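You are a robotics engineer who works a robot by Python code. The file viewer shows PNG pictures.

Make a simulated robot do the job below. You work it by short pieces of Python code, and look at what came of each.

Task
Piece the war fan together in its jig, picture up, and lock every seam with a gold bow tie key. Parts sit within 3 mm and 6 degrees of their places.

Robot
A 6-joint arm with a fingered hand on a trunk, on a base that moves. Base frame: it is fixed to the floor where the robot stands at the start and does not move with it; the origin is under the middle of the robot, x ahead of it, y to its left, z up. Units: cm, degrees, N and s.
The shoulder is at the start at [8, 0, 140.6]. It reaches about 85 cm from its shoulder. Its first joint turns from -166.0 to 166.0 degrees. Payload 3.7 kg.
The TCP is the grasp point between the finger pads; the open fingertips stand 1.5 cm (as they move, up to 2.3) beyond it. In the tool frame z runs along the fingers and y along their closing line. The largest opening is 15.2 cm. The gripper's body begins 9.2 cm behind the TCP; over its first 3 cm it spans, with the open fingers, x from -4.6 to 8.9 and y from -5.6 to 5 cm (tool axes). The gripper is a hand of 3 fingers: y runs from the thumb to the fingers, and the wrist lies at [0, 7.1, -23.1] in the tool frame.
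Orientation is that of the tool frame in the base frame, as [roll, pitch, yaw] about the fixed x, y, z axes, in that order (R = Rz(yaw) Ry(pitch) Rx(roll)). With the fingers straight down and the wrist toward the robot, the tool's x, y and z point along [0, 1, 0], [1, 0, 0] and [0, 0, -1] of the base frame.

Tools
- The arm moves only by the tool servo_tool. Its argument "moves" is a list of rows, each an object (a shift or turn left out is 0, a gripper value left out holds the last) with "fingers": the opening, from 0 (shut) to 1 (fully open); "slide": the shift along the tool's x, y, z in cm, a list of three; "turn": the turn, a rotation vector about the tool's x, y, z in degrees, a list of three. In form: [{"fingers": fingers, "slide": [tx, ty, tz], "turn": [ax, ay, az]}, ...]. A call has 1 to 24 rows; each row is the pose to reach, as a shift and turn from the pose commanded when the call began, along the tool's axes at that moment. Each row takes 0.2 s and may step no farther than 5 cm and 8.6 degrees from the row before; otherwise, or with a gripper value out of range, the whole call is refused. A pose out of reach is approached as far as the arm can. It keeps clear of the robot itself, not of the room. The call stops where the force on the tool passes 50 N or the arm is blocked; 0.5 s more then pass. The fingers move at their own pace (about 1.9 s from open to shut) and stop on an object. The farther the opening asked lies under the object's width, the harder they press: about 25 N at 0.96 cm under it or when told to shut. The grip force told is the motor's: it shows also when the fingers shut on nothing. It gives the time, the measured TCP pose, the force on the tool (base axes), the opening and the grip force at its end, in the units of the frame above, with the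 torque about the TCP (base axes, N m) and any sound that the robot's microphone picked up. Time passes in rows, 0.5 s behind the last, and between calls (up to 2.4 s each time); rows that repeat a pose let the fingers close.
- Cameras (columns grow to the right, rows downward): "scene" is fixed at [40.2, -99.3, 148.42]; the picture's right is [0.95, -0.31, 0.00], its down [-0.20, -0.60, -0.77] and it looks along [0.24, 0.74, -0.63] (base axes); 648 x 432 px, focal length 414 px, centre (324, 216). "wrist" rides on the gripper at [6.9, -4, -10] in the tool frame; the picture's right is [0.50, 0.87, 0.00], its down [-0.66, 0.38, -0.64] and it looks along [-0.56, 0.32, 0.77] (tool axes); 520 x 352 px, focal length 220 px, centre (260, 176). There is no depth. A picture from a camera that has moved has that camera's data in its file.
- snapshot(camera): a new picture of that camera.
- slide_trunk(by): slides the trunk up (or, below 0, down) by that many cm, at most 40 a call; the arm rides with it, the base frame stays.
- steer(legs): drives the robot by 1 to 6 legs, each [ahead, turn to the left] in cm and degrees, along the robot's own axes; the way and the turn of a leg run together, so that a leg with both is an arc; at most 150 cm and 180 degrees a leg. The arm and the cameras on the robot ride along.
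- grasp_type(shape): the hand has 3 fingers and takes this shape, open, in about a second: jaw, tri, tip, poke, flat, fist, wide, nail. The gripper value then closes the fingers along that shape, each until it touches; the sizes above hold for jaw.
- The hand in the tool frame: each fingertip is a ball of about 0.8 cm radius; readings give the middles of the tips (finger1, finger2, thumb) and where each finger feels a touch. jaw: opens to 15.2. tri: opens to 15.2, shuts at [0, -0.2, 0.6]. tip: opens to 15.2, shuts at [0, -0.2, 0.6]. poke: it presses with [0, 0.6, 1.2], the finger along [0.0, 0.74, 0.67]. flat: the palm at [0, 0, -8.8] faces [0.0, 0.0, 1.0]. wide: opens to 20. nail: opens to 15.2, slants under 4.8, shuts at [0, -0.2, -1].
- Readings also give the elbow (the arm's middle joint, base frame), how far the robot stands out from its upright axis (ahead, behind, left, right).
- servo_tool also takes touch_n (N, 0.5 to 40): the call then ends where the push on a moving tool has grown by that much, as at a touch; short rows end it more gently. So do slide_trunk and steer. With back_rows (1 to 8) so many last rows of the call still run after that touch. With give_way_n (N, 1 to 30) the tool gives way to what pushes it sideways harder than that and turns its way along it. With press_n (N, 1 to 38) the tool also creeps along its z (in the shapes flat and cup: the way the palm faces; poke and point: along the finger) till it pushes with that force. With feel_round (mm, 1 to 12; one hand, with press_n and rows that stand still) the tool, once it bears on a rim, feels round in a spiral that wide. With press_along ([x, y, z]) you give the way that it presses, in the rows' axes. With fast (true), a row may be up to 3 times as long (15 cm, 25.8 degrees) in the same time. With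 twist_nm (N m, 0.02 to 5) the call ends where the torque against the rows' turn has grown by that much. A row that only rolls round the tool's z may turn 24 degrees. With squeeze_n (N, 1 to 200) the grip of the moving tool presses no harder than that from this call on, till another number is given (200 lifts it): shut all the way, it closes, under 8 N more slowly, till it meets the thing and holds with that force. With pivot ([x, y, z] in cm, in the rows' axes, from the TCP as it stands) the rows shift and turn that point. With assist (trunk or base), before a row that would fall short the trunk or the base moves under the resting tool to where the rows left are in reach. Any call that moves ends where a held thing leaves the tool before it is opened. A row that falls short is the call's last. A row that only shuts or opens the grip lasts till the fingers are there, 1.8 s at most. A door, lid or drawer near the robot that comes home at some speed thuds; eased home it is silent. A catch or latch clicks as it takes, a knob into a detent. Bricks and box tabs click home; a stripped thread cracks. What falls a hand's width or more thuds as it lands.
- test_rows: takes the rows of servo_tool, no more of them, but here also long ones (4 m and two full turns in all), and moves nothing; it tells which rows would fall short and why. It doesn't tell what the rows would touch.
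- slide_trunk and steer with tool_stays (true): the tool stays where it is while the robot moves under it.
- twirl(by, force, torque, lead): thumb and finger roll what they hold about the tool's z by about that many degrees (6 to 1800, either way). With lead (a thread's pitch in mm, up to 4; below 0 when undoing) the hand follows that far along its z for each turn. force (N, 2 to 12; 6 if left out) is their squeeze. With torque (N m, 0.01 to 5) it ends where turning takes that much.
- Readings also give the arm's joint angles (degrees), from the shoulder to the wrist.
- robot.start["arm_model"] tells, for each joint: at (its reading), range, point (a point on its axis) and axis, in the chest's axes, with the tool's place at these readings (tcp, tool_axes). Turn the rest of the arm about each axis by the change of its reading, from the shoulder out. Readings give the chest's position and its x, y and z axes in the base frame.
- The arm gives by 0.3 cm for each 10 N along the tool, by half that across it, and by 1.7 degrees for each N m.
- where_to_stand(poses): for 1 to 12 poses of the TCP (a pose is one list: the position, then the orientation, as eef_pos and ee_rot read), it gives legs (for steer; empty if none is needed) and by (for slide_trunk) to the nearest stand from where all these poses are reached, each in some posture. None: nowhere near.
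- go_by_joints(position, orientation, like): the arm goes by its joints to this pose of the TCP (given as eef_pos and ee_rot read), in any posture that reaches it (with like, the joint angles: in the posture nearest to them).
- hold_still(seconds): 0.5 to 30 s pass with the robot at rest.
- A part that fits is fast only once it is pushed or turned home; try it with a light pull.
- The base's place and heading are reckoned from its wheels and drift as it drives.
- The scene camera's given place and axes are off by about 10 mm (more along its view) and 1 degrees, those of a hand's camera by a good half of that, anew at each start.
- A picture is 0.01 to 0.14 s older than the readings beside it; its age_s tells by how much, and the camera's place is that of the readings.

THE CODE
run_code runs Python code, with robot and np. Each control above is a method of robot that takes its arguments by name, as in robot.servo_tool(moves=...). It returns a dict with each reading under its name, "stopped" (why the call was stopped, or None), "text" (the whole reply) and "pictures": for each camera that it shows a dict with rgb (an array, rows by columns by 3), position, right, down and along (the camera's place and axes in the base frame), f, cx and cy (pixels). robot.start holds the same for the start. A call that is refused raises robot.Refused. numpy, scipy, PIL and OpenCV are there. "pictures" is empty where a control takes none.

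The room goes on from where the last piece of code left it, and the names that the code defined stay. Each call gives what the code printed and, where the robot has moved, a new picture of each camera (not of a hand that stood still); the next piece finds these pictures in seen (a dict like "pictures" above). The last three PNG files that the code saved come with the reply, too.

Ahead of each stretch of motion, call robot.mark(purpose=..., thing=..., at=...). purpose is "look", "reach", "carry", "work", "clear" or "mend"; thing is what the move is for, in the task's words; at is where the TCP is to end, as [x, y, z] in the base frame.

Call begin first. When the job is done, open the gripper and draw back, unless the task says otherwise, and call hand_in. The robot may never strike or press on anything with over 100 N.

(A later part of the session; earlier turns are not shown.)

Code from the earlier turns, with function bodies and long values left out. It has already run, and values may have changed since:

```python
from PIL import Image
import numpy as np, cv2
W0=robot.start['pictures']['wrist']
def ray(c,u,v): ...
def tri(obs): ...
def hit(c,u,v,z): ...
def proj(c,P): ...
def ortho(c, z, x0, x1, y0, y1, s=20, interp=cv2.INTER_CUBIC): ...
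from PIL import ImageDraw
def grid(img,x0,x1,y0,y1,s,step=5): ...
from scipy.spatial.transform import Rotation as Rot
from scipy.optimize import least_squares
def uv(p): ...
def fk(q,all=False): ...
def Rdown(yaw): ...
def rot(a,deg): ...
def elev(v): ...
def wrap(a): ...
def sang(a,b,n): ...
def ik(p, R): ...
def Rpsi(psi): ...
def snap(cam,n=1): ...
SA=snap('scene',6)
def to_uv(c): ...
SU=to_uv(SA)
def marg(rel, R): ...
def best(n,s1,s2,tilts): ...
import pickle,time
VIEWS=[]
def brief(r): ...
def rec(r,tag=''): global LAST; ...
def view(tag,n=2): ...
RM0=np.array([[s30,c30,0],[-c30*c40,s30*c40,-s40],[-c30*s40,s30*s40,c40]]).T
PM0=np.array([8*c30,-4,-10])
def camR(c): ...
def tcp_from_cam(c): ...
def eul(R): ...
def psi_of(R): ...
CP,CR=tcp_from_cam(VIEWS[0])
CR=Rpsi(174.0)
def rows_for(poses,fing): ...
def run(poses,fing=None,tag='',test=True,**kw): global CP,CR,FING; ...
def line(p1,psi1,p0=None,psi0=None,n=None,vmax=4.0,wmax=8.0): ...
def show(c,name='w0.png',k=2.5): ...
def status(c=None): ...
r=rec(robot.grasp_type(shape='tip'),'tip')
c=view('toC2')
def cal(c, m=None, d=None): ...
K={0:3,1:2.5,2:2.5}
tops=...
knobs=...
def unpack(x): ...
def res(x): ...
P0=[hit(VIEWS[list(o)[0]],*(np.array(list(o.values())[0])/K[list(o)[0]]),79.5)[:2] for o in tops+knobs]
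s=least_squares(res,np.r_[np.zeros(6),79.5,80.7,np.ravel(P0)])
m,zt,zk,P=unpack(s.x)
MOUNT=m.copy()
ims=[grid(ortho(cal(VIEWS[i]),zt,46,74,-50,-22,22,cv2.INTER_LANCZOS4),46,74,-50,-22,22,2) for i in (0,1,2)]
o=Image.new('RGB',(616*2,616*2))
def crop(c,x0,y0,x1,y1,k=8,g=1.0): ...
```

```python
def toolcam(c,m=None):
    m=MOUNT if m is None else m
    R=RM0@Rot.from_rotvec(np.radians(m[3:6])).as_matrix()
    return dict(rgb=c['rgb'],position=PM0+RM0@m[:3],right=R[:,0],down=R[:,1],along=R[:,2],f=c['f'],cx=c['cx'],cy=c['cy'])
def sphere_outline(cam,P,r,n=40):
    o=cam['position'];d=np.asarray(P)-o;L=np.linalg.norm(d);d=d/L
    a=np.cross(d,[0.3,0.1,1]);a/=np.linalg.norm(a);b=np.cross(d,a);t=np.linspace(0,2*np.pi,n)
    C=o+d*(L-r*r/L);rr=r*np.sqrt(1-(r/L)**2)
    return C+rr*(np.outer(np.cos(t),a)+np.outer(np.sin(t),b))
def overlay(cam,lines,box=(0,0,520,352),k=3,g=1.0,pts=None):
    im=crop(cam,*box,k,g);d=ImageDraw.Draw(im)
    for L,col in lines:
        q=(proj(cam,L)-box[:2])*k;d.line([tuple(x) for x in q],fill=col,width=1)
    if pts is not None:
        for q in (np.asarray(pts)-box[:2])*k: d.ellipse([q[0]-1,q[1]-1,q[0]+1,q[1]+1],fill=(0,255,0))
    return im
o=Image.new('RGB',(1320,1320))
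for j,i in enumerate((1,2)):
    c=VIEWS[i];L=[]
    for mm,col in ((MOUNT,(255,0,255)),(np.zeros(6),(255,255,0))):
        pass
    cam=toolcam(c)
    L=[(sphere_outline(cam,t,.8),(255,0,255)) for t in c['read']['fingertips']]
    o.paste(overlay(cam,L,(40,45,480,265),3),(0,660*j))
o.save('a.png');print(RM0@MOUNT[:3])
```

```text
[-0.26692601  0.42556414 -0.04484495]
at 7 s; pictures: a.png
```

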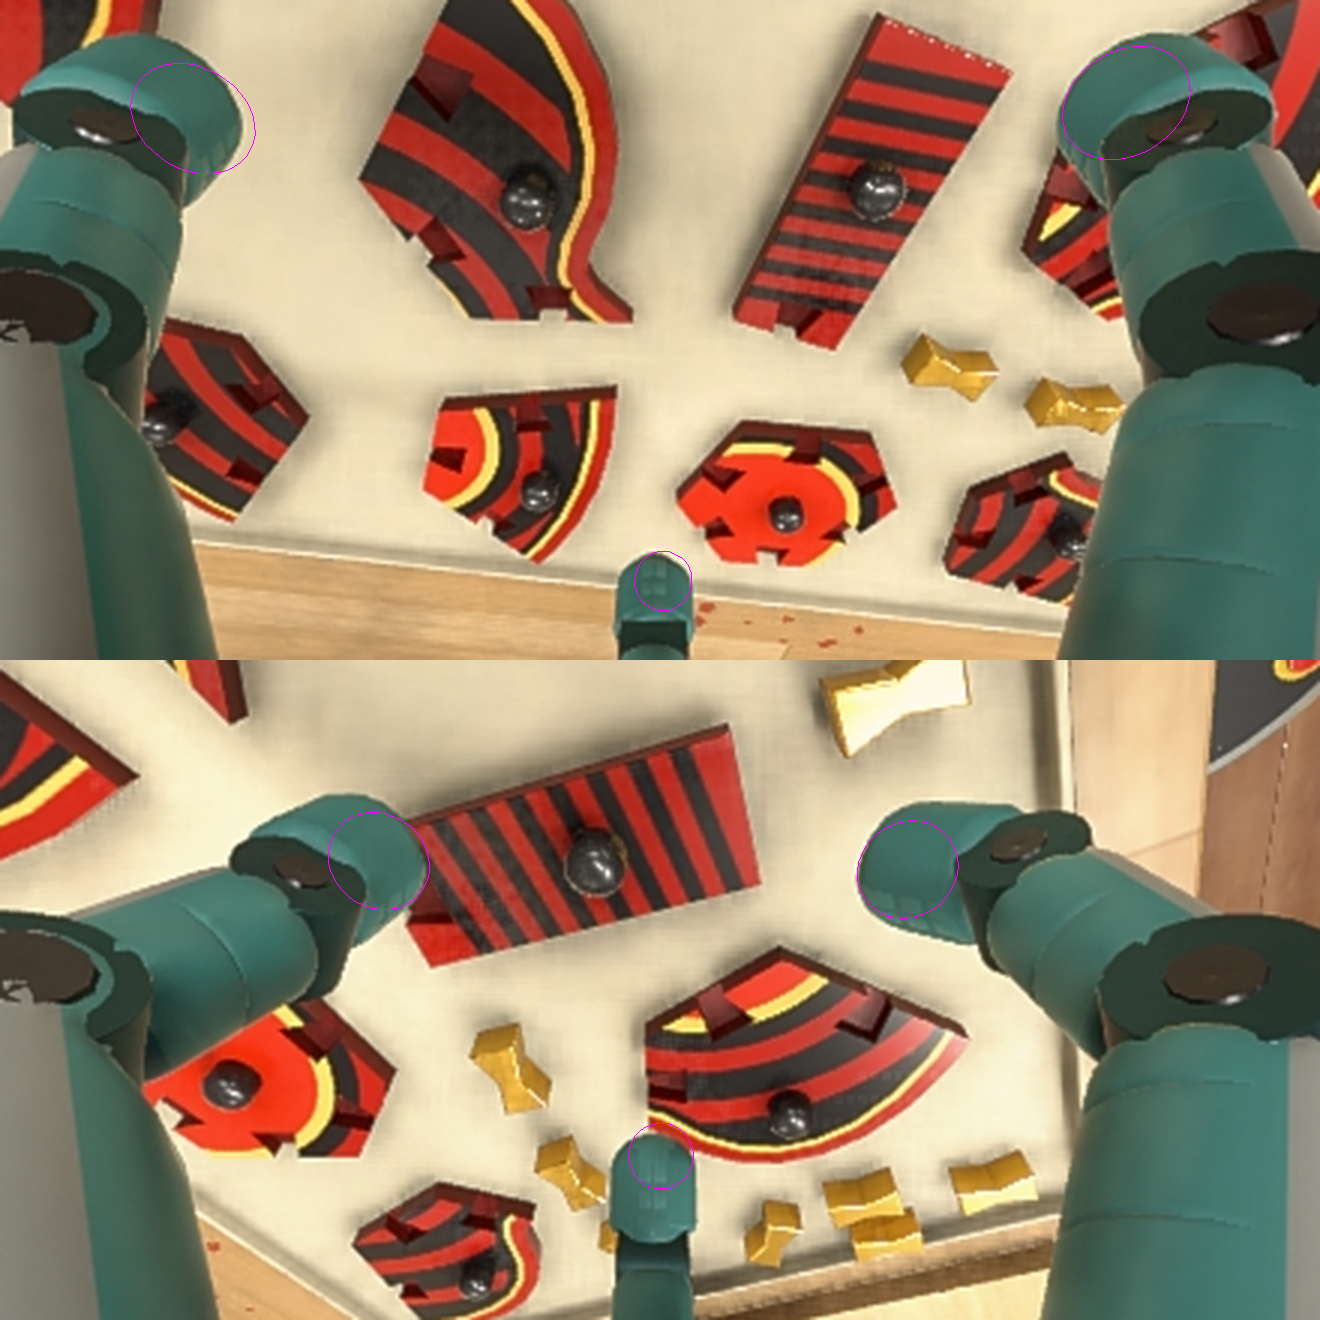

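```python
src = r'''
import numpy as np, cv2
from scipy.ndimage import map_coordinates, gaussian_filter1d
PAR={};PRI={};OBJ={};BLK={}
def par(n,v,s=None):
    PAR[n]=np.array(v,float).ravel()
    if s is not None: PRI[n]=(PAR[n].copy(),np.broadcast_to(np.array(s,float),PAR[n].shape).copy())
def rv(v):
    t=np.radians(np.asarray(v,float));a=np.sqrt(t@t)
    if a<1e-12: return np.eye(3)
    k=t/a;Kx=np.array([[0,-k[2],k[1]],[k[2],0,-k[0]],[-k[1],k[0],0]]);return np.eye(3)+np.sin(a)*Kx+(1-np.cos(a))*Kx@Kx
def rz(d):
    t=np.radians(d);c,s=np.cos(t),np.sin(t);return np.array([[c,-s,0],[s,c,0],[0,0,1.]])
def tcp_of(i):
    c=VIEWS[i]
    if 'T' not in c: c['T']=tcp_from_cam(c)
    if 'v%d'%i not in PAR: par('v%d'%i,np.zeros(6),VSIG)
    d=PAR['v%d'%i];return c['T'][0]+d[:3],rv(d[3:])@c['T'][1]
def camof(i,tool=False):
    if i=='S':
        d=PAR['scene'];R=camR(SA)@rv(d[3:]);return dict(rgb=SA['rgb'],position=SA['position']+d[:3],right=R[:,0],down=R[:,1],along=R[:,2],f=SA['f'],cx=324.,cy=216.)
    m=PAR['mount'];c=VIEWS[i];R=RM0@rv(m[3:6]);p=PM0+m[:3]
    if not tool:
        t,Rt=tcp_of(i);p=t+Rt@p;R=Rt@R
    return dict(rgb=c['rgb'],position=p,right=R[:,0],down=R[:,1],along=R[:,2],f=c['f']*(1+m[6]/100),cx=c['cx'],cy=c['cy'])
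def sockets(n):
    o=OBJ[n];Vx=PAR['V_'+n].reshape(-1,2);out=[]
    for e,s in zip(o['se'],PAR['S_'+n]):
        a,b=Vx[e],Vx[(e+1)%len(Vx)];t=(b-a)/np.linalg.norm(b-a);out.append(((a+b)/2+s*t,t,np.array([-t[1],t[0]])))
    return out
def segs(n):
    # rows: ax,ay,bx,by,z,type (0 top outer, 1 socket top, 2 bottom); material lies to the left
    o=OBJ[n]
    if 'fn' in o: return o['fn'](n)
    Vx=PAR['V_'+n].reshape(-1,2);W=np.roll(Vx,-1,0);N=len(Vx);out=np.zeros((2*N+4*len(o['se']),6))
    out[:N,:2]=Vx;out[:N,2:4]=W;out[N:2*N]=out[:N];out[N:2*N,4]=-PAR['thick'][0];out[N:2*N,5]=2
    w0,w1,dp=PAR['sock'][:3];k=2*N
    for e,(c,t,nn) in zip(o['se'],sockets(n)):
        p=[c-w0*t,c-w1*t+dp*nn,c+w1*t+dp*nn,c+w0*t];out[e,2:4]=p[0]
        for j in range(3): out[k]=[*p[j],*p[j+1],0,1];k+=1
        out[k]=[*p[3],*W[e],0,0];k+=1
    return out
FLIP=np.array([[0,1,0],[1,0,0],[0,0,-1.]])
def pose_of(b):
    p=PAR[b['pose']]
    if b.get('tool'): return rv([p[4],p[5],0])@FLIP@rz(p[2]),np.array([p[0],p[1],p[3]])
    z=sum(PAR[k][0] for k in b['z'])
    R=rz(p[2])
    if len(p)>3: z=z+p[3];R=rv([p[4],p[5],0])@R
    return R,np.array([p[0],p[1],z])
def world_segs(b):
    s=segs(b['obj']);R,t=pose_of(b)
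    return np.c_[s[:,:2],s[:,4]]@R.T+t,np.c_[s[:,2:4],s[:,4]]@R.T+t,s[:,5].astype(int),R,t
def fmask(i):
    if i=='S': return np.zeros((432,648),bool)
    c=VIEWS[i]
    if 'mask' not in c:
        a=cv2.GaussianBlur(c['rgb'],(0,0),.8).astype(int);m=((a[...,1]-a[...,0]>11)&(a[...,2]-a[...,0]>5)).astype(np.uint8)
        m=cv2.morphologyEx(m,cv2.MORPH_OPEN,np.ones((3,3),np.uint8))
        for pl in ([(0,130),(40,126),(88,140),(92,180),(112,235),(126,310),(135,352),(0,352)],[(376,352),(380,300),(390,235),(404,160),(420,132),(470,126),(515,145),(515,352)]): cv2.fillPoly(m,[np.array(pl,np.int32)],1)
        m=cv2.morphologyEx(m,cv2.MORPH_CLOSE,cv2.getStructuringElement(cv2.MORPH_ELLIPSE,(11,11)))
        nn,lab,st,_=cv2.connectedComponentsWithStats(1-m,connectivity=4)
        for k in range(1,nn):
            if st[k,4]<900: m[lab==k]=1
        c['mask']=cv2.dilate(m,cv2.getStructuringElement(cv2.MORPH_ELLIPSE,(7,7)))>0
    return c['mask']
def measure(b,w=2.5,inner=True):
    cam=camof(b['view'],b.get('tool',False));A,B,ty,R,t=world_segs(b);img=cam['rgb'].astype(np.float32);H,Wd=img.shape[:2]
    o=OBJ[b['obj']];mask=fmask(b['view']);up=R[:,2];C=cam['position']
    ok=((A-C)@cam['along']>2)&((B-C)@cam['along']>2);a=proj(cam,A);bb=proj(cam,B);th=o.get('th',lambda:PAR['thick'][0])()
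    kn=None
    if 'K_'+b['obj'] in PAR:
        kp=t+R@np.r_[PAR['K_'+b['obj']],0];kn=[kp+up*h for h in (0.2,.7,1.25)]
    occ=list(b.get('occ',[]))+([(p,1.12) for p in kn] if kn else [])
    ts=np.arange(-w-2,w+2.01,.25);I=[];PX=[];WT=[]
    for k in np.where(ok)[0]:
        L=np.linalg.norm(bb[k]-a[k])
        if L<3.5 or L>3000 or k in b.get('skip',()): continue
        d3=B[k]-A[k];out=np.cross(d3,up);out/=np.linalg.norm(out);mid=(A[k]+B[k])/2
        front=(C-mid)@out>0
        tg=(bb[k]-a[k])/L;nn=np.array([-tg[1],tg[0]])
        if (proj(cam,mid+out*.05)-proj(cam,mid))@nn<0: nn=-nn
        wid=abs((proj(cam,mid-up*th*(-1 if ty[k]==2 else 1))-proj(cam,mid))@nn)
        if ty[k]==2 and (not front or b.get('nobottom')): continue
        sil=(ty[k]==2) or (ty[k]==0 and not front)
        if b.get('mixed') and ty[k]==0: sil=False
        if not sil and (not inner or (front and wid<2.5)): continue
        n=max(1,int((L-3)/1.5));s=(1.5+(np.arange(n)+.5)*(L-3)/n)/L;q=a[k]+np.outer(s,bb[k]-a[k])
        g=(q[:,0]>w+3)&(q[:,0]<Wd-w-3)&(q[:,1]>w+2)&(q[:,1]<H-w-3);q=q[g]
        if not len(q): continue
        q=q[~mask[q[:,1].astype(int),q[:,0].astype(int)]]
        if 'xmask' in b and len(q): q=q[~b['xmask'][q[:,1].astype(int),q[:,0].astype(int)]]
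        if len(q) and occ:
            D=cam['along']+np.outer((q[:,0]-cam['cx'])/cam['f'],cam['right'])+np.outer((q[:,1]-cam['cy'])/cam['f'],cam['down']);D/=np.linalg.norm(D,axis=1)[:,None]
            g=np.ones(len(q),bool)
            for p,r in occ: g&=np.linalg.norm(np.cross(D,p-C),axis=1)>r
            q=q[g]
        if not len(q): continue
        X=q[:,None,:]+ts[None,:,None]*nn-.5
        pr=np.stack([map_coordinates(img[...,ch],[X[...,1],X[...,0]],order=1,mode='nearest') for ch in range(3)],-1)
        gr=gaussian_filter1d(pr,1.6,axis=1,order=1,mode='nearest')*4
        if 'grad' in o: G,thr=o['grad'](gr,ty[k],front,b)
        elif sil: G=np.maximum(gr[...,2],0);thr=18
        else: G=np.sqrt((gr**2).sum(-1));thr=14
        j=np.argmax(G*np.exp(-.5*(ts/(w*.8))**2)*(abs(ts)<=w),1)
        for r_,jj in enumerate(j):
            g=G[r_]
            while jj<len(ts)-6 and g[jj+1]>g[jj]: jj+=1
            while jj>5 and g[jj-1]>g[jj]: jj-=1
            if g[jj]<thr or abs(ts[jj])>w: continue
            ww=np.maximum(g[jj-5:jj+6]-.4*g[jj],0);I.append(k);PX.append(q[r_]+nn*(ww@ts[jj-5:jj+6])/ww.sum());WT.append(1. if sil else .6)
    b['I']=np.array(I,int);b['PX']=np.array(PX).reshape(-1,2);b['WT']=np.array(WT)
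def bres(b):
    cam=camof(b['view'],b.get('tool',False));A,B,*_=world_segs(b);a=proj(cam,A)[b['I']];e=proj(cam,B)[b['I']]-a;d=b['PX']-a
    return (e[:,0]*d[:,1]-e[:,1]*d[:,0])/np.hypot(e[:,0],e[:,1])
def bdeps(b):
    n=b['obj'];d=[b['pose']]+list(b.get('z',[]))+list(OBJ[n].get('deps',['V_'+n,'S_'+n,'sock','thick']))
    d+=['scene'] if b['view']=='S' else ['mount']+([] if b.get('tool') else ['v%d'%b['view']])
    return list(dict.fromkeys(d))
SIG=.5
def solve(bl,free,it=3,extra=None):
    free=[f for f in dict.fromkeys(free)];off={};N=0
    for f in free: off[f]=N;N+=len(PAR[f])
    for _ in range(it):
        Hs=np.zeros((N,N));g=np.zeros(N)
        def acc(fun,deps,wf):
            r=fun();idx=[];J=[]
            for f in deps:
                if f not in off: continue
                for j in range(len(PAR[f])):
                    PAR[f][j]+=1e-4;J.append((fun()-r)/1e-4);PAR[f][j]-=1e-4;idx.append(off[f]+j)
            if not idx: return
            J=np.array(J).T;w=wf(r);Hs[np.ix_(idx,idx)]+=J.T@(J*w[:,None]);g[idx]+=J.T@(w*r)
        for b in bl:
            if len(b['I']): acc(lambda:bres(b),bdeps(b),lambda r:(b['WT']*b.get('w',1)/SIG)**2/(1+(r/b.get('c',.4))**2))
        for fun,deps in (extra or []): acc(fun,deps,lambda r:np.ones(len(r)))
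        for f in free:
            m,s=PRI.get(f,(PAR[f],np.full(len(PAR[f]),5.)));k=np.arange(off[f],off[f]+len(PAR[f]));Hs[k,k]+=1/s**2;g[k]+=(PAR[f]-m)/s**2
        dx=-np.linalg.solve(Hs,g)
        for f in free: PAR[f]+=dx[off[f]:off[f]+len(PAR[f])]
    sd=np.sqrt(np.diag(np.linalg.inv(Hs)));return {f:sd[off[f]:off[f]+len(PAR[f])] for f in free}
def fit(bl,free,ws=(4,2.5,1.5),it=2,extra=None,inner_from=2.6):
    for w in ws:
        for b in bl: measure(b,w,inner=w<inner_from);b['c']=max(.35,w/5)
        sd=solve(bl,free,it,extra)
    return sd
def bstat(b):
    if not len(b['I']): return '%s/%s:0'%(b['view'],b['obj'])
    r=bres(b);return '%s/%s:n%d,%.2f'%(b['view'],b['obj'],len(r),1.48*np.median(abs(r)))
def draw(bl,box=None,k=None,g=.75,pts=True,more=()):
    cam=camof(bl[0]['view']);L=list(more);allp=[];ex=[]
    for b in bl:
        A,B,ty,R,t=world_segs(b)
        if b.get('tool'):
            tt,Rt=tcp_of(b['view']);A=A@Rt.T+tt;B=B@Rt.T+tt;R=Rt@R
        for a_,b_,y in zip(A,B,ty):
            if y==2 and (cam['position']-a_)@np.cross(b_-a_,R[:,2])<0: continue
            if (a_-cam['position'])@cam['along']>2 and (b_-cam['position'])@cam['along']>2: L.append((np.array([a_,b_]),(0,255,255) if y!=2 else (0,120,255)));ex.append(proj(cam,a_))
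        if 'PX' in b: allp+=list(b['PX'])
    H,Wd=cam['rgb'].shape[:2]
    if box is None:
        ex=np.array(ex);box=(int(max(0,ex[:,0].min()-12)),int(max(0,ex[:,1].min()-12)),int(min(Wd,ex[:,0].max()+12)),int(min(H,ex[:,1].max()+12)))
    if k is None: k=int(max(1,min(10,1400//(box[2]-box[0]),1100//(box[3]-box[1]))))
    return overlay(cam,L,box,k,g,allp if pts and allp else None)
'''
open('lib.py','w').write(src);exec(src)
VSIG=[.05,.05,.05,.05,.05,.05]
par('mount',np.zeros(7),[.4,.4,.15,.6,.6,.6,.01]);PAR['mount'][:3]=RM0@MOUNT[:3];PAR['mount'][3:6]=MOUNT[3:]
par('scene',np.zeros(6),[1,1,1,1,1,1]);par('thick',[.85],.3);par('sock',[.55,.95,1.65],.3);par('ztray',[77.9],2)
def spx(img,p): return proj(SU,[54+p[0]/30,(-4 if img=='a' else 28)-p[1]/30,79.6])
RAW=dict(E=('a',[(498,505),(650,402),(622,188),(600,222),(575,247),(555,250),(520,241),(480,233),(440,233),(400,243),(360,263),(320,295),(285,332),(258,372)],[0,1,13],(484,300)),
F=('a',[(815,433),(975,462),(1137,272),(1085,243),(1030,219),(975,201),(920,190),(860,184),(805,185),(748,192)],[0,1,9],(932,262)),
G=('a',[(203,922),(350,965),(518,790),(480,745),(440,708),(395,677),(345,655),(295,644),(245,647),(200,665),(162,693),(132,730)],[0,1,11],(316,738)),
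H=('a',[(887,613),(755,678),(720,957),(770,960),(820,955),(865,944),(908,925),(922,948),(1037,882),(1030,858),(1062,828),(1092,793),(1117,757)],[0,1,7,12],(889,772)),
A=('b',[(290,765),(460,735),(513,590),(495,545),(465,500),(425,463),(375,443),(320,440),(265,455),(215,485),(170,522),(130,565)],[0,1,11],(338,528)),
B=('b',[(848,590),(1028,550),(1082,255),(1035,248),(985,247),(935,256),(890,277),(850,310),(815,355),(792,405),(778,455),(768,470),(752,480)],[0,1,12],(897,367)),
D=('b',[(888,685),(765,775),(778,985),(935,1040),(1068,930),(1058,775)],[0,1,2,3,4,5],(917,842)),
C=('b',[(262,985),(597,1035),(617,892),(280,840)],[1],(400,908)))
sp=[('a',(258,372)),('a',(498,505)),('a',(650,402)),('a',(622,188)),('b',(262,985)),('b',(280,840)),('b',(617,892)),('a',(748,192)),('a',(1137,272)),('a',(975,462)),('a',(1117,757)),('b',(888,685)),('b',(130,565))]
def rs(d):
    PAR['scene']=d;return np.r_[(proj(camof('S'),np.c_[P[:13],np.full(13,zt)])-np.array([spx(*s_) for s_ in sp])).ravel(),d*.5]
s=least_squares(rs,np.zeros(6));PAR['scene']=s.x.copy();print(s.x.round(2),s.fun.round(1))
for n,(im,pts,se,kn) in RAW.items():
    W_=np.array([hit(camof('S'),*spx(im,p),zt)[:2] for p in pts]);k_=hit(camof('S'),*spx(im,kn),zt+1.1)[:2]
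    OBJ[n]=dict(se=se);par('V_'+n,W_-k_,.3);par('S_'+n,np.zeros(len(se)),.1);par('K_'+n,[0,0],.3);par(n+'@t',[*k_,0],[.5,.5,3]);print(n,k_.round(2),uv([*k_,0]))
def tb(i,n):
    return BLK.setdefault((i,n+'@t'),dict(view=i,obj=n,pose=n+'@t',z=['ztray','thick']))
draw([tb(1,n) for n in RAW],(0,0,520,260),3).save('a.png');draw([tb(2,n) for n in RAW],(0,0,520,290),3).save('b.png')
```

```text
[ 0.26 -2.23  2.58 -0.9   0.69  0.93] [-0.4  0.1  0.2 -0.1  0.9 -1.6 -0.   0.6 -0.2 -0.2  0.3  0.3  0.2  0.
 -2.2  0.3  0.9  0.1  0.6 -0.4 -0.1  0.7 -0.3  0.3  0.1 -0.1  0.1 -1.1
  1.3 -0.4  0.3  0.5]
E [ 60.58 -42.18] [ 72.1 -15.8   0. ]
F [ 75.01 -47.16] [ 87.3 -14.9   0. ]
G [ 49.42 -53.36] [ 66.1 -30.4   0. ]
H [ 66.84 -62.28] [ 85.6 -32.    0. ]
A [ 65.86 -17.86] [67.7  8.7  0. ]
B [ 85.26 -20.62] [86.7 13.6  0. ]
D [ 79.6  -35.33] [87.1 -2.2  0. ]
C [ 62.7  -30.26] [69.5 -4.   0. ]
at 7 s; pictures: a.png, b.png
```

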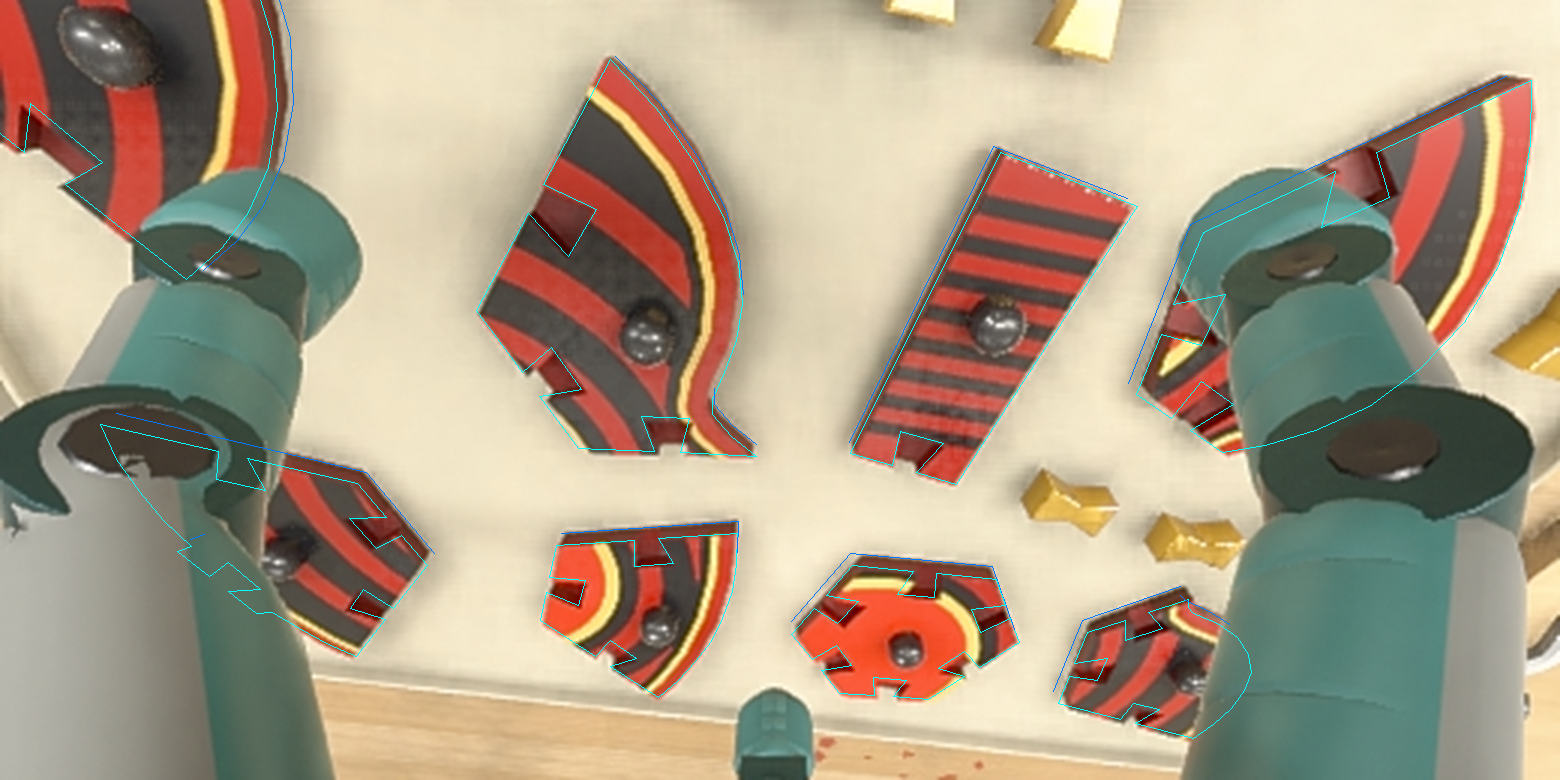

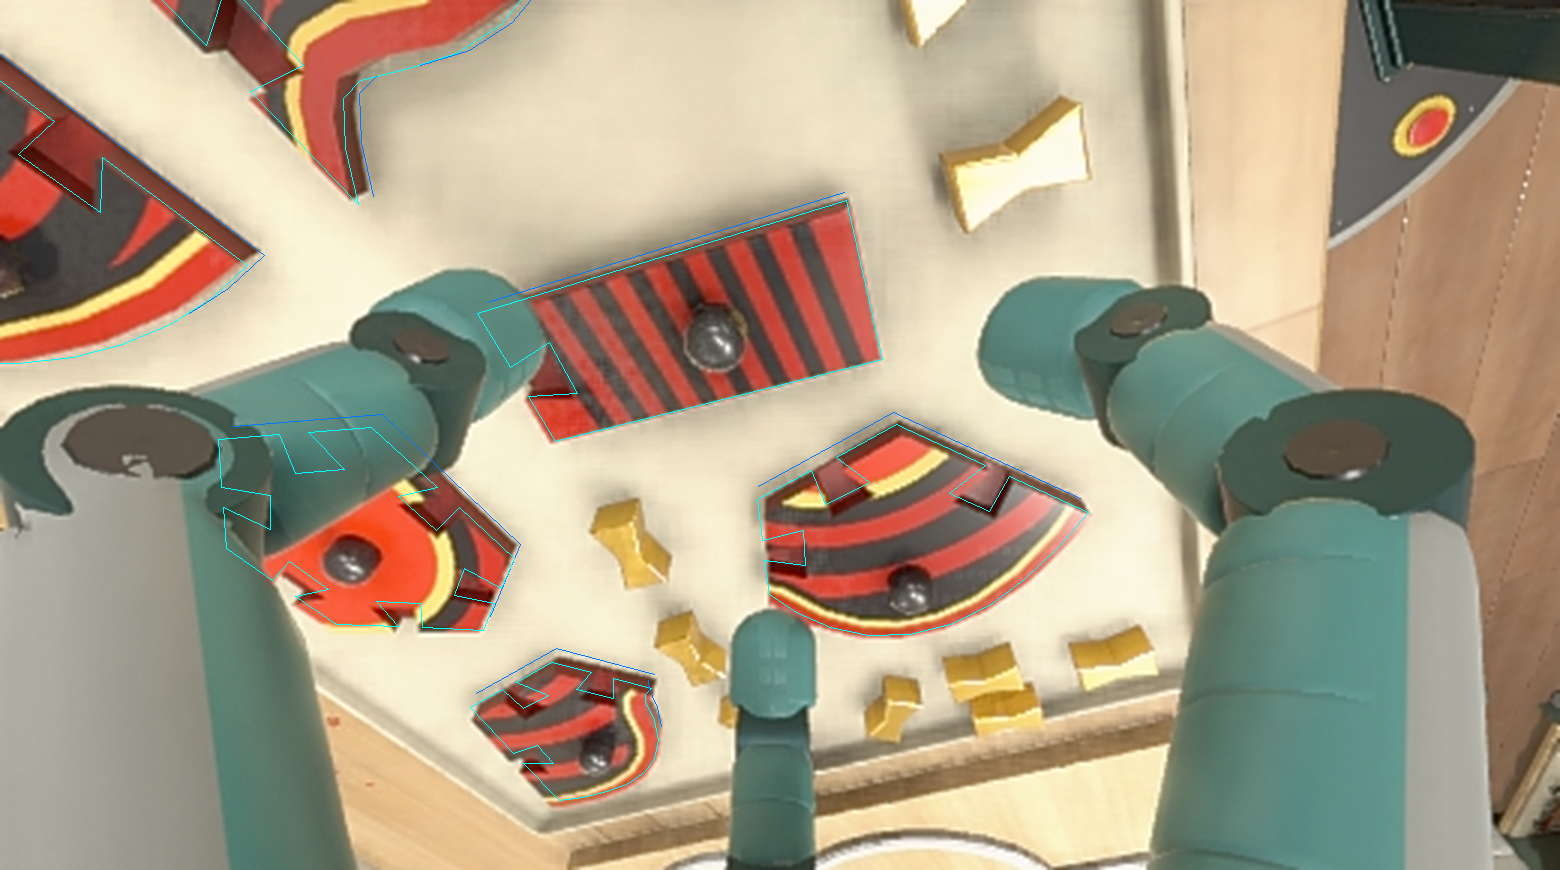

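```python
NAMES=list(RAW)
t0=time.time()
bl=[tb(i,n) for i in (0,1,2,'S') for n in NAMES]
for b in bl:
    if b['view']=='S': b['w']=.6
shape=['V_'+n for n in NAMES]+['S_'+n for n in NAMES]+['sock','thick']
PRI['scene']=(np.zeros(6),np.array([2,2,2,1.5,1.5,1.5]))
sd=fit(bl,shape+['mount','scene','ztray','v0','v1','v2'],ws=(3.5,3,2.5,2,1.5))
print(time.time()-t0)
for k in ['mount','scene','ztray','thick','sock','v0','v1','v2']: print(k,PAR[k].round(3),sd[k].round(3))
print([bstat(b) for b in bl])
for n in NAMES: print(n,PAR['S_'+n].round(2))
draw([tb(1,n) for n in RAW],(130,0,420,240),5).save('a.png');draw([tb(2,n) for n in RAW],(0,0,380,280),4).save('b.png');draw([tb(0,n) for n in RAW],(90,0,420,240),4).save('c.png')
```

```text
6.9849536418914795
mount [-0.331  0.466  0.01  -0.438 -0.933  0.612  0.   ] [0.04  0.042 0.149 0.051 0.077 0.083 0.01 ]
scene [-0.386 -2.291  1.69  -0.428  1.012  0.739] [0.232 0.161 0.312 0.126 0.143 0.101]
ztray [77.9] [0.158]
thick [1.013] [0.008]
sock [0.536 0.982 1.649] [0.012 0.013 0.008]
v0 [ 0.055 -0.    -0.045  0.     0.031 -0.064] [0.039 0.039 0.032 0.043 0.044 0.035]
v1 [-0.038 -0.004  0.104  0.02  -0.044 -0.075] [0.032 0.032 0.03  0.037 0.038 0.033]
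v2 [ 0.04  -0.01  -0.06  -0.018  0.015  0.131] [0.039 0.039 0.031 0.044 0.042 0.035]
['0/E:n249,0.17', '0/F:n201,0.16', '0/G:n243,0.19', '0/H:n166,0.16', '0/A:0', '0/B:0', '0/D:n164,0.16', '0/C:n52,0.15', '1/E:n245,0.15', '1/F:n153,0.15', '1/G:n116,0.14', '1/H:n109,0.15', '1/A:n223,0.14', '1/B:n94,0.17', '1/D:n182,0.23', '1/C:n264,0.12', '2/E:n151,0.12', '2/F:n194,0.17', '2/G:0', '2/H:0', '2/A:n248,0.19', '2/B:n130,0.15', '2/D:n128,0.22', '2/C:n272,0.15', 'S/E:n106,0.22', 'S/F:n99,0.19', 'S/G:n82,0.16', 'S/H:n118,0.17', 'S/A:n64,0.22', 'S/B:n59,0.22', 'S/D:n80,0.27', 'S/C:n99,0.22']
E [-0.02 -0.04 -0.01]
F [ 0.02 -0.01  0.  ]
G [-0.01  0.01  0.01]
H [-0.01  0.   -0.   -0.03]
A [0.02 0.05 0.01]
B [ 0.04 -0.   -0.03]
D [ 0.02 -0.02  0.01  0.04  0.03  0.04]
C [0.]
at 7 s; pictures: a.png, b.png, c.png
```

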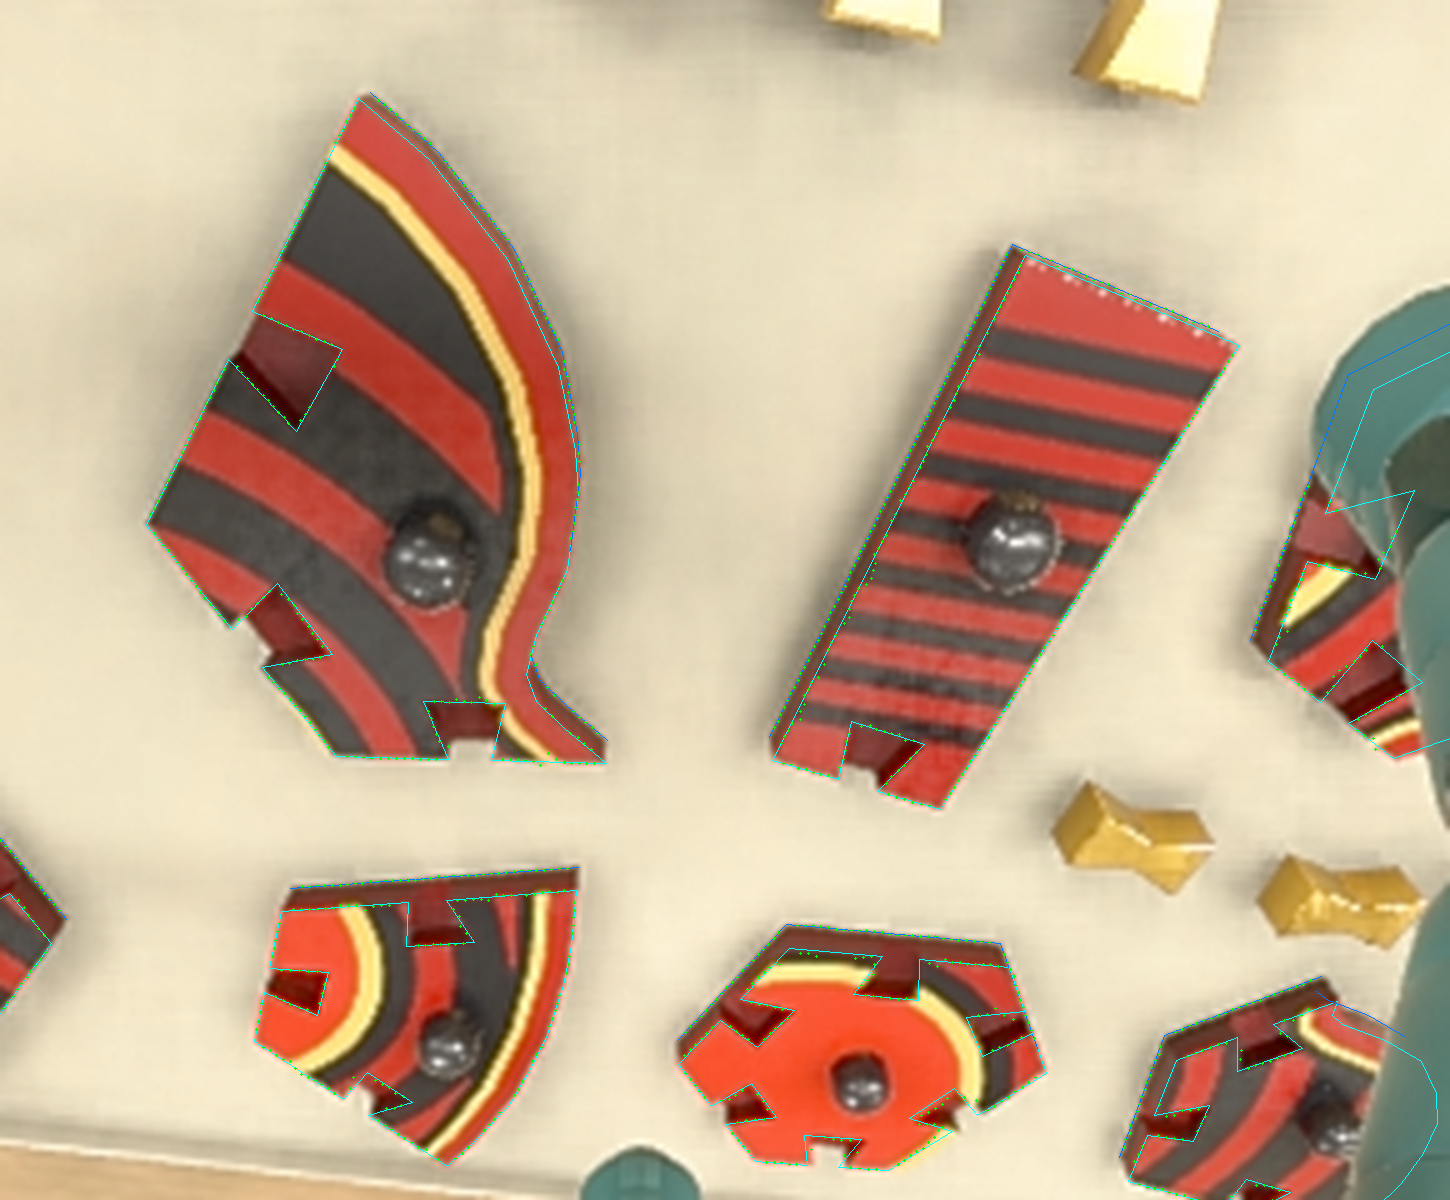

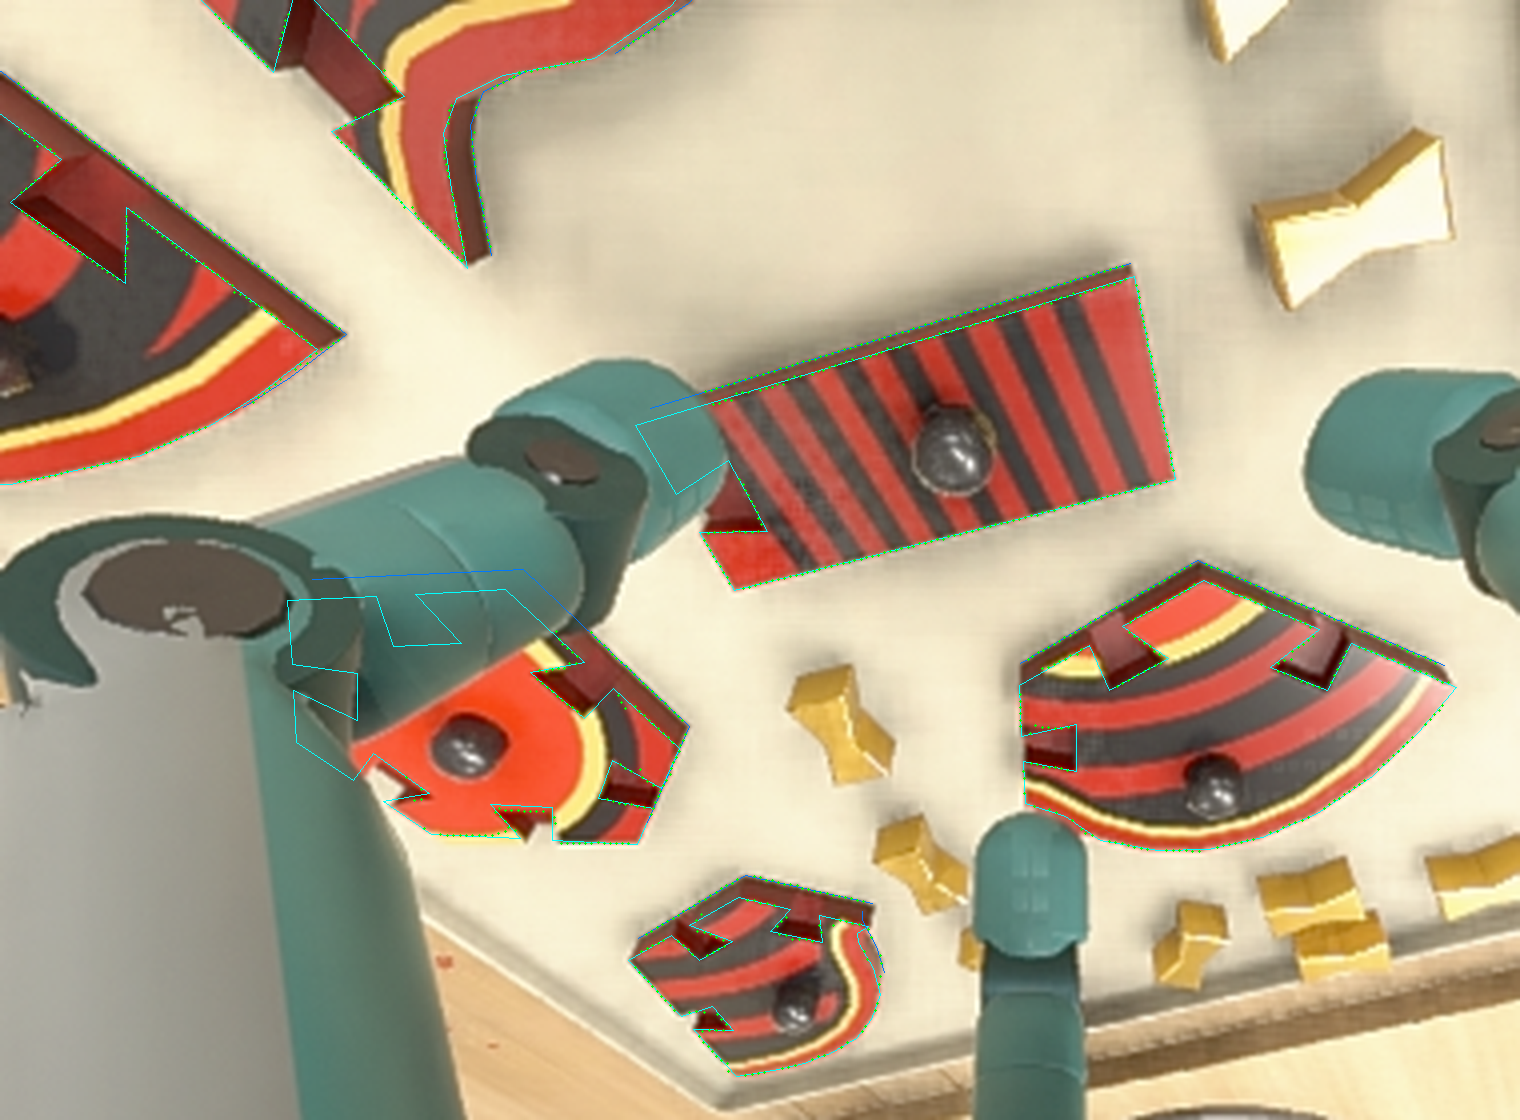

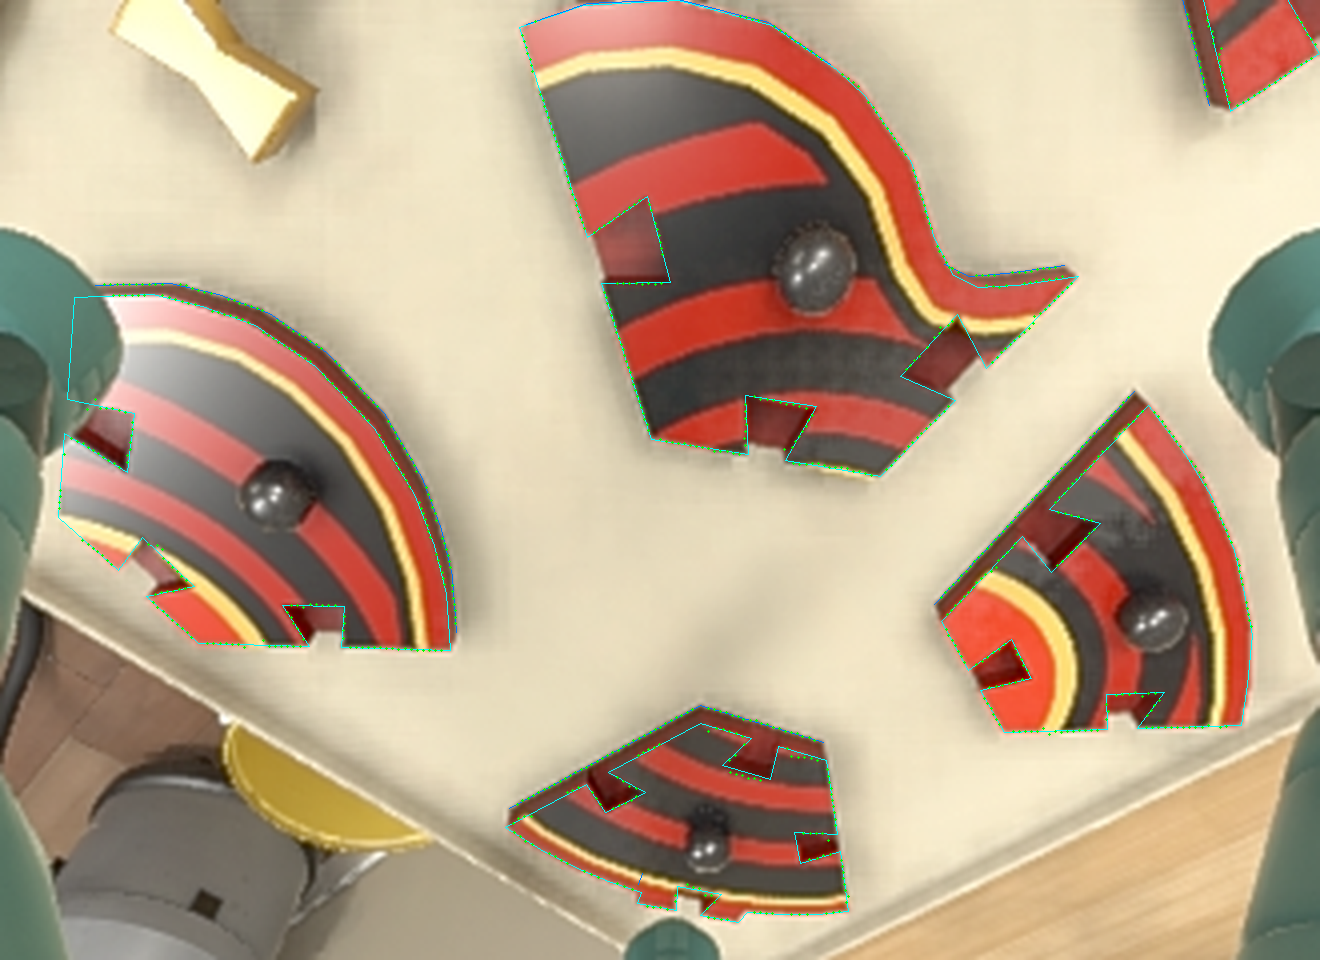

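```python
par('knob',[.87,1.2],[.1,.3])
def knob_c(n,pose,z=('ztray','thick')):
    R,t=pose_of(dict(pose=pose,z=z));return t+R@np.r_[PAR['K_'+n],PAR['knob'][1]]
def knob_meas(i,n,pose,z,w):
    cam=camof(i);c=knob_c(n,pose,z);r=PAR['knob'][0]
    if (c-cam['position'])@cam['along']<3: return np.zeros((0,2))
    O=sphere_outline(cam,c,r,41)[:-1];O=O[O[:,2]>c[2]-.15];q=proj(cam,O);cc=proj(cam,c);m=fmask(i);img=cam['rgb'].astype(np.float32);ts=np.arange(-w-2,w+2.01,.25);out=[]
    for p in q:
        if not(5<p[0]<img.shape[1]-5 and 5<p[1]<img.shape[0]-5) or m[int(p[1]),int(p[0])]: continue
        nn=(p-cc)/np.linalg.norm(p-cc);X=p+ts[:,None]*nn-.5
        pr=np.stack([map_coordinates(img[...,ch],[X[:,1],X[:,0]],order=1,mode='nearest') for ch in range(3)],-1)
        g=gaussian_filter1d(pr[:,0]-pr[:,2],1.6,order=1,mode='nearest')*4;j=np.argmax(g*(abs(ts)<=w))
        if g[j]>30 and 5<=j<len(ts)-6: ww=np.maximum(g[j-5:j+6]-.4*g[j],0);out.append(p+nn*(ww@ts[j-5:j+6])/ww.sum())
    return np.array(out).reshape(-1,2)
def knob_term(i,n,pose,z,w):
    px=knob_meas(i,n,pose,z,w)
    def f():
        cam=camof(i);c=knob_c(n,pose,z)-cam['position'];D=cam['along']+np.outer((px[:,0]-cam['cx'])/cam['f'],cam['right'])+np.outer((px[:,1]-cam['cy'])/cam['f'],cam['down']);D/=np.linalg.norm(D,axis=1)[:,None]
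        r=(np.linalg.norm(np.cross(D,c),axis=1)-PAR['knob'][0])/np.linalg.norm(c)*cam['f']/.6
        return np.sign(r)*np.sqrt(np.log1p(r*r))
    return (f,['K_'+n,'knob']) if len(px) else None
for w in (3,2,1.5):
    ex=[t for i in (0,1,2,'S') for n in NAMES for t in [knob_term(i,n,n+'@t',('ztray','thick'),w)] if t]
    sd=solve([],['knob']+['K_'+n for n in NAMES],6,ex)
print(PAR['knob'],sd['knob'])
def centroid(n):
    v=PAR['V_'+n].reshape(-1,2);w=np.roll(v,-1,0);cr=v[:,0]*w[:,1]-v[:,1]*w[:,0];return ((v+w)*cr[:,None]).sum(0)/3/cr.sum()
for n in NAMES: print(n,PAR['K_'+n].round(2),sd['K_'+n].round(2),'centroid',centroid(n).round(2),uv(knob_c(n,n+'@t')))
o=Image.new('RGB',(1440,960))
for j,(i,n) in enumerate([(2,'C'),(2,'D'),(2,'A'),(1,'G'),(0,'D'),(0,'H')]):
    cam=camof(i);c=knob_c(n,n+'@t');q=proj(cam,c).astype(int);r=PAR['knob'][0];t=np.linspace(0,6.3,30)
    base=c-[0,0,PAR['knob'][1]]+r*np.c_[np.cos(t),np.sin(t),0*t];x0,y0=min(max(0,q[0]-24),472),max(0,q[1]-26)
    o.paste(overlay(cam,[(sphere_outline(cam,c,r),(0,255,255)),(base,(0,255,0))],(x0,y0,x0+48,y0+48),10,.55),(480*(j%3),480*(j//3)))
o.save('a.png')
VIEWS.append(dict(W0,i=3,tag='start',read=robot.start));w0=camof(3)
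print('cab',uv(hit(w0,748/3,172/3,0)),'edge',uv(hit(w0,582/3,517/3,77.6)),uv(hit(w0,1380/3,0,77.6)),uv(hit(camof(2),1115/2.5,120/2.5,77.6)),uv(hit(camof(2),1100/2.5,300/2.5,77.6)))
print([uv(hit(camof('S'),232,387,z)) for z in (76,74,72,70)],[uv(hit(camof('S'),240,431,z)) for z in (66,62,58,54)])
SU2=to_uv(camof('S'));o=Image.new('RGB',(1200,1900))
o.paste(grid(ortho(SU2,79.8,50,100,24,62,24,cv2.INTER_LANCZOS4),50,100,24,62,24),(0,0));o.paste(grid(ortho(to_uv(camof(2)),79.8,50,100,24,62,24,cv2.INTER_LANCZOS4),50,100,24,62,24),(0,950));o.save('b.png')
```

```text
[0.88825729 0.74512614] [0.01577035 0.04196903]
E [-0.01  0.08] [0.02 0.02] centroid [-0.69 -0.53] [ 72.1 -15.7  79.7]
F [0.07 0.27] [0.08 0.04] centroid [-0.41 -0.55] [ 87.3 -14.6  79.7]
G [-0.16 -0.77] [0.05 0.05] centroid [-0.79 -1.08] [ 66.2 -31.2  79.7]
H [-0.03  0.03] [0.04 0.07] centroid [ 0.01 -0.15] [ 85.5 -31.9  79.7]
A [0.59 0.7 ] [0.06 0.08] centroid [-0.67 -0.66] [68.   9.6 79.7]
B [0.21 0.34] [0.1  0.08] centroid [ 1.18 -0.53] [86.7 14.  79.7]
D [0.14 0.37] [0.04 0.02] centroid [0.18 0.47] [87.  -1.8 79.7]
C [0.2  0.29] [0.04 0.03] centroid [ 1.17 -0.35] [69.6 -3.6 79.7]
cab [ 56.  -36.4   0. ] edge [ 51.7 -39.2  77.6] [53.3 -5.8 77.6] [51.9 -0.5 77.6] [52.1  6.5 77.6]
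[array([ 56.4, -40.4,  76. ]), array([ 55.9, -39.4,  74. ]), array([ 55.4, -38.3,  72. ]), array([ 54.9, -37.3,  70. ])] [array([ 57.4, -44. ,  66. ]), array([ 56.6, -42.4,  62. ]), array([ 55.7, -40.8,  58. ]), array([ 54.8, -39.1,  54. ])]
at 7 s; pictures: a.png, b.png
```

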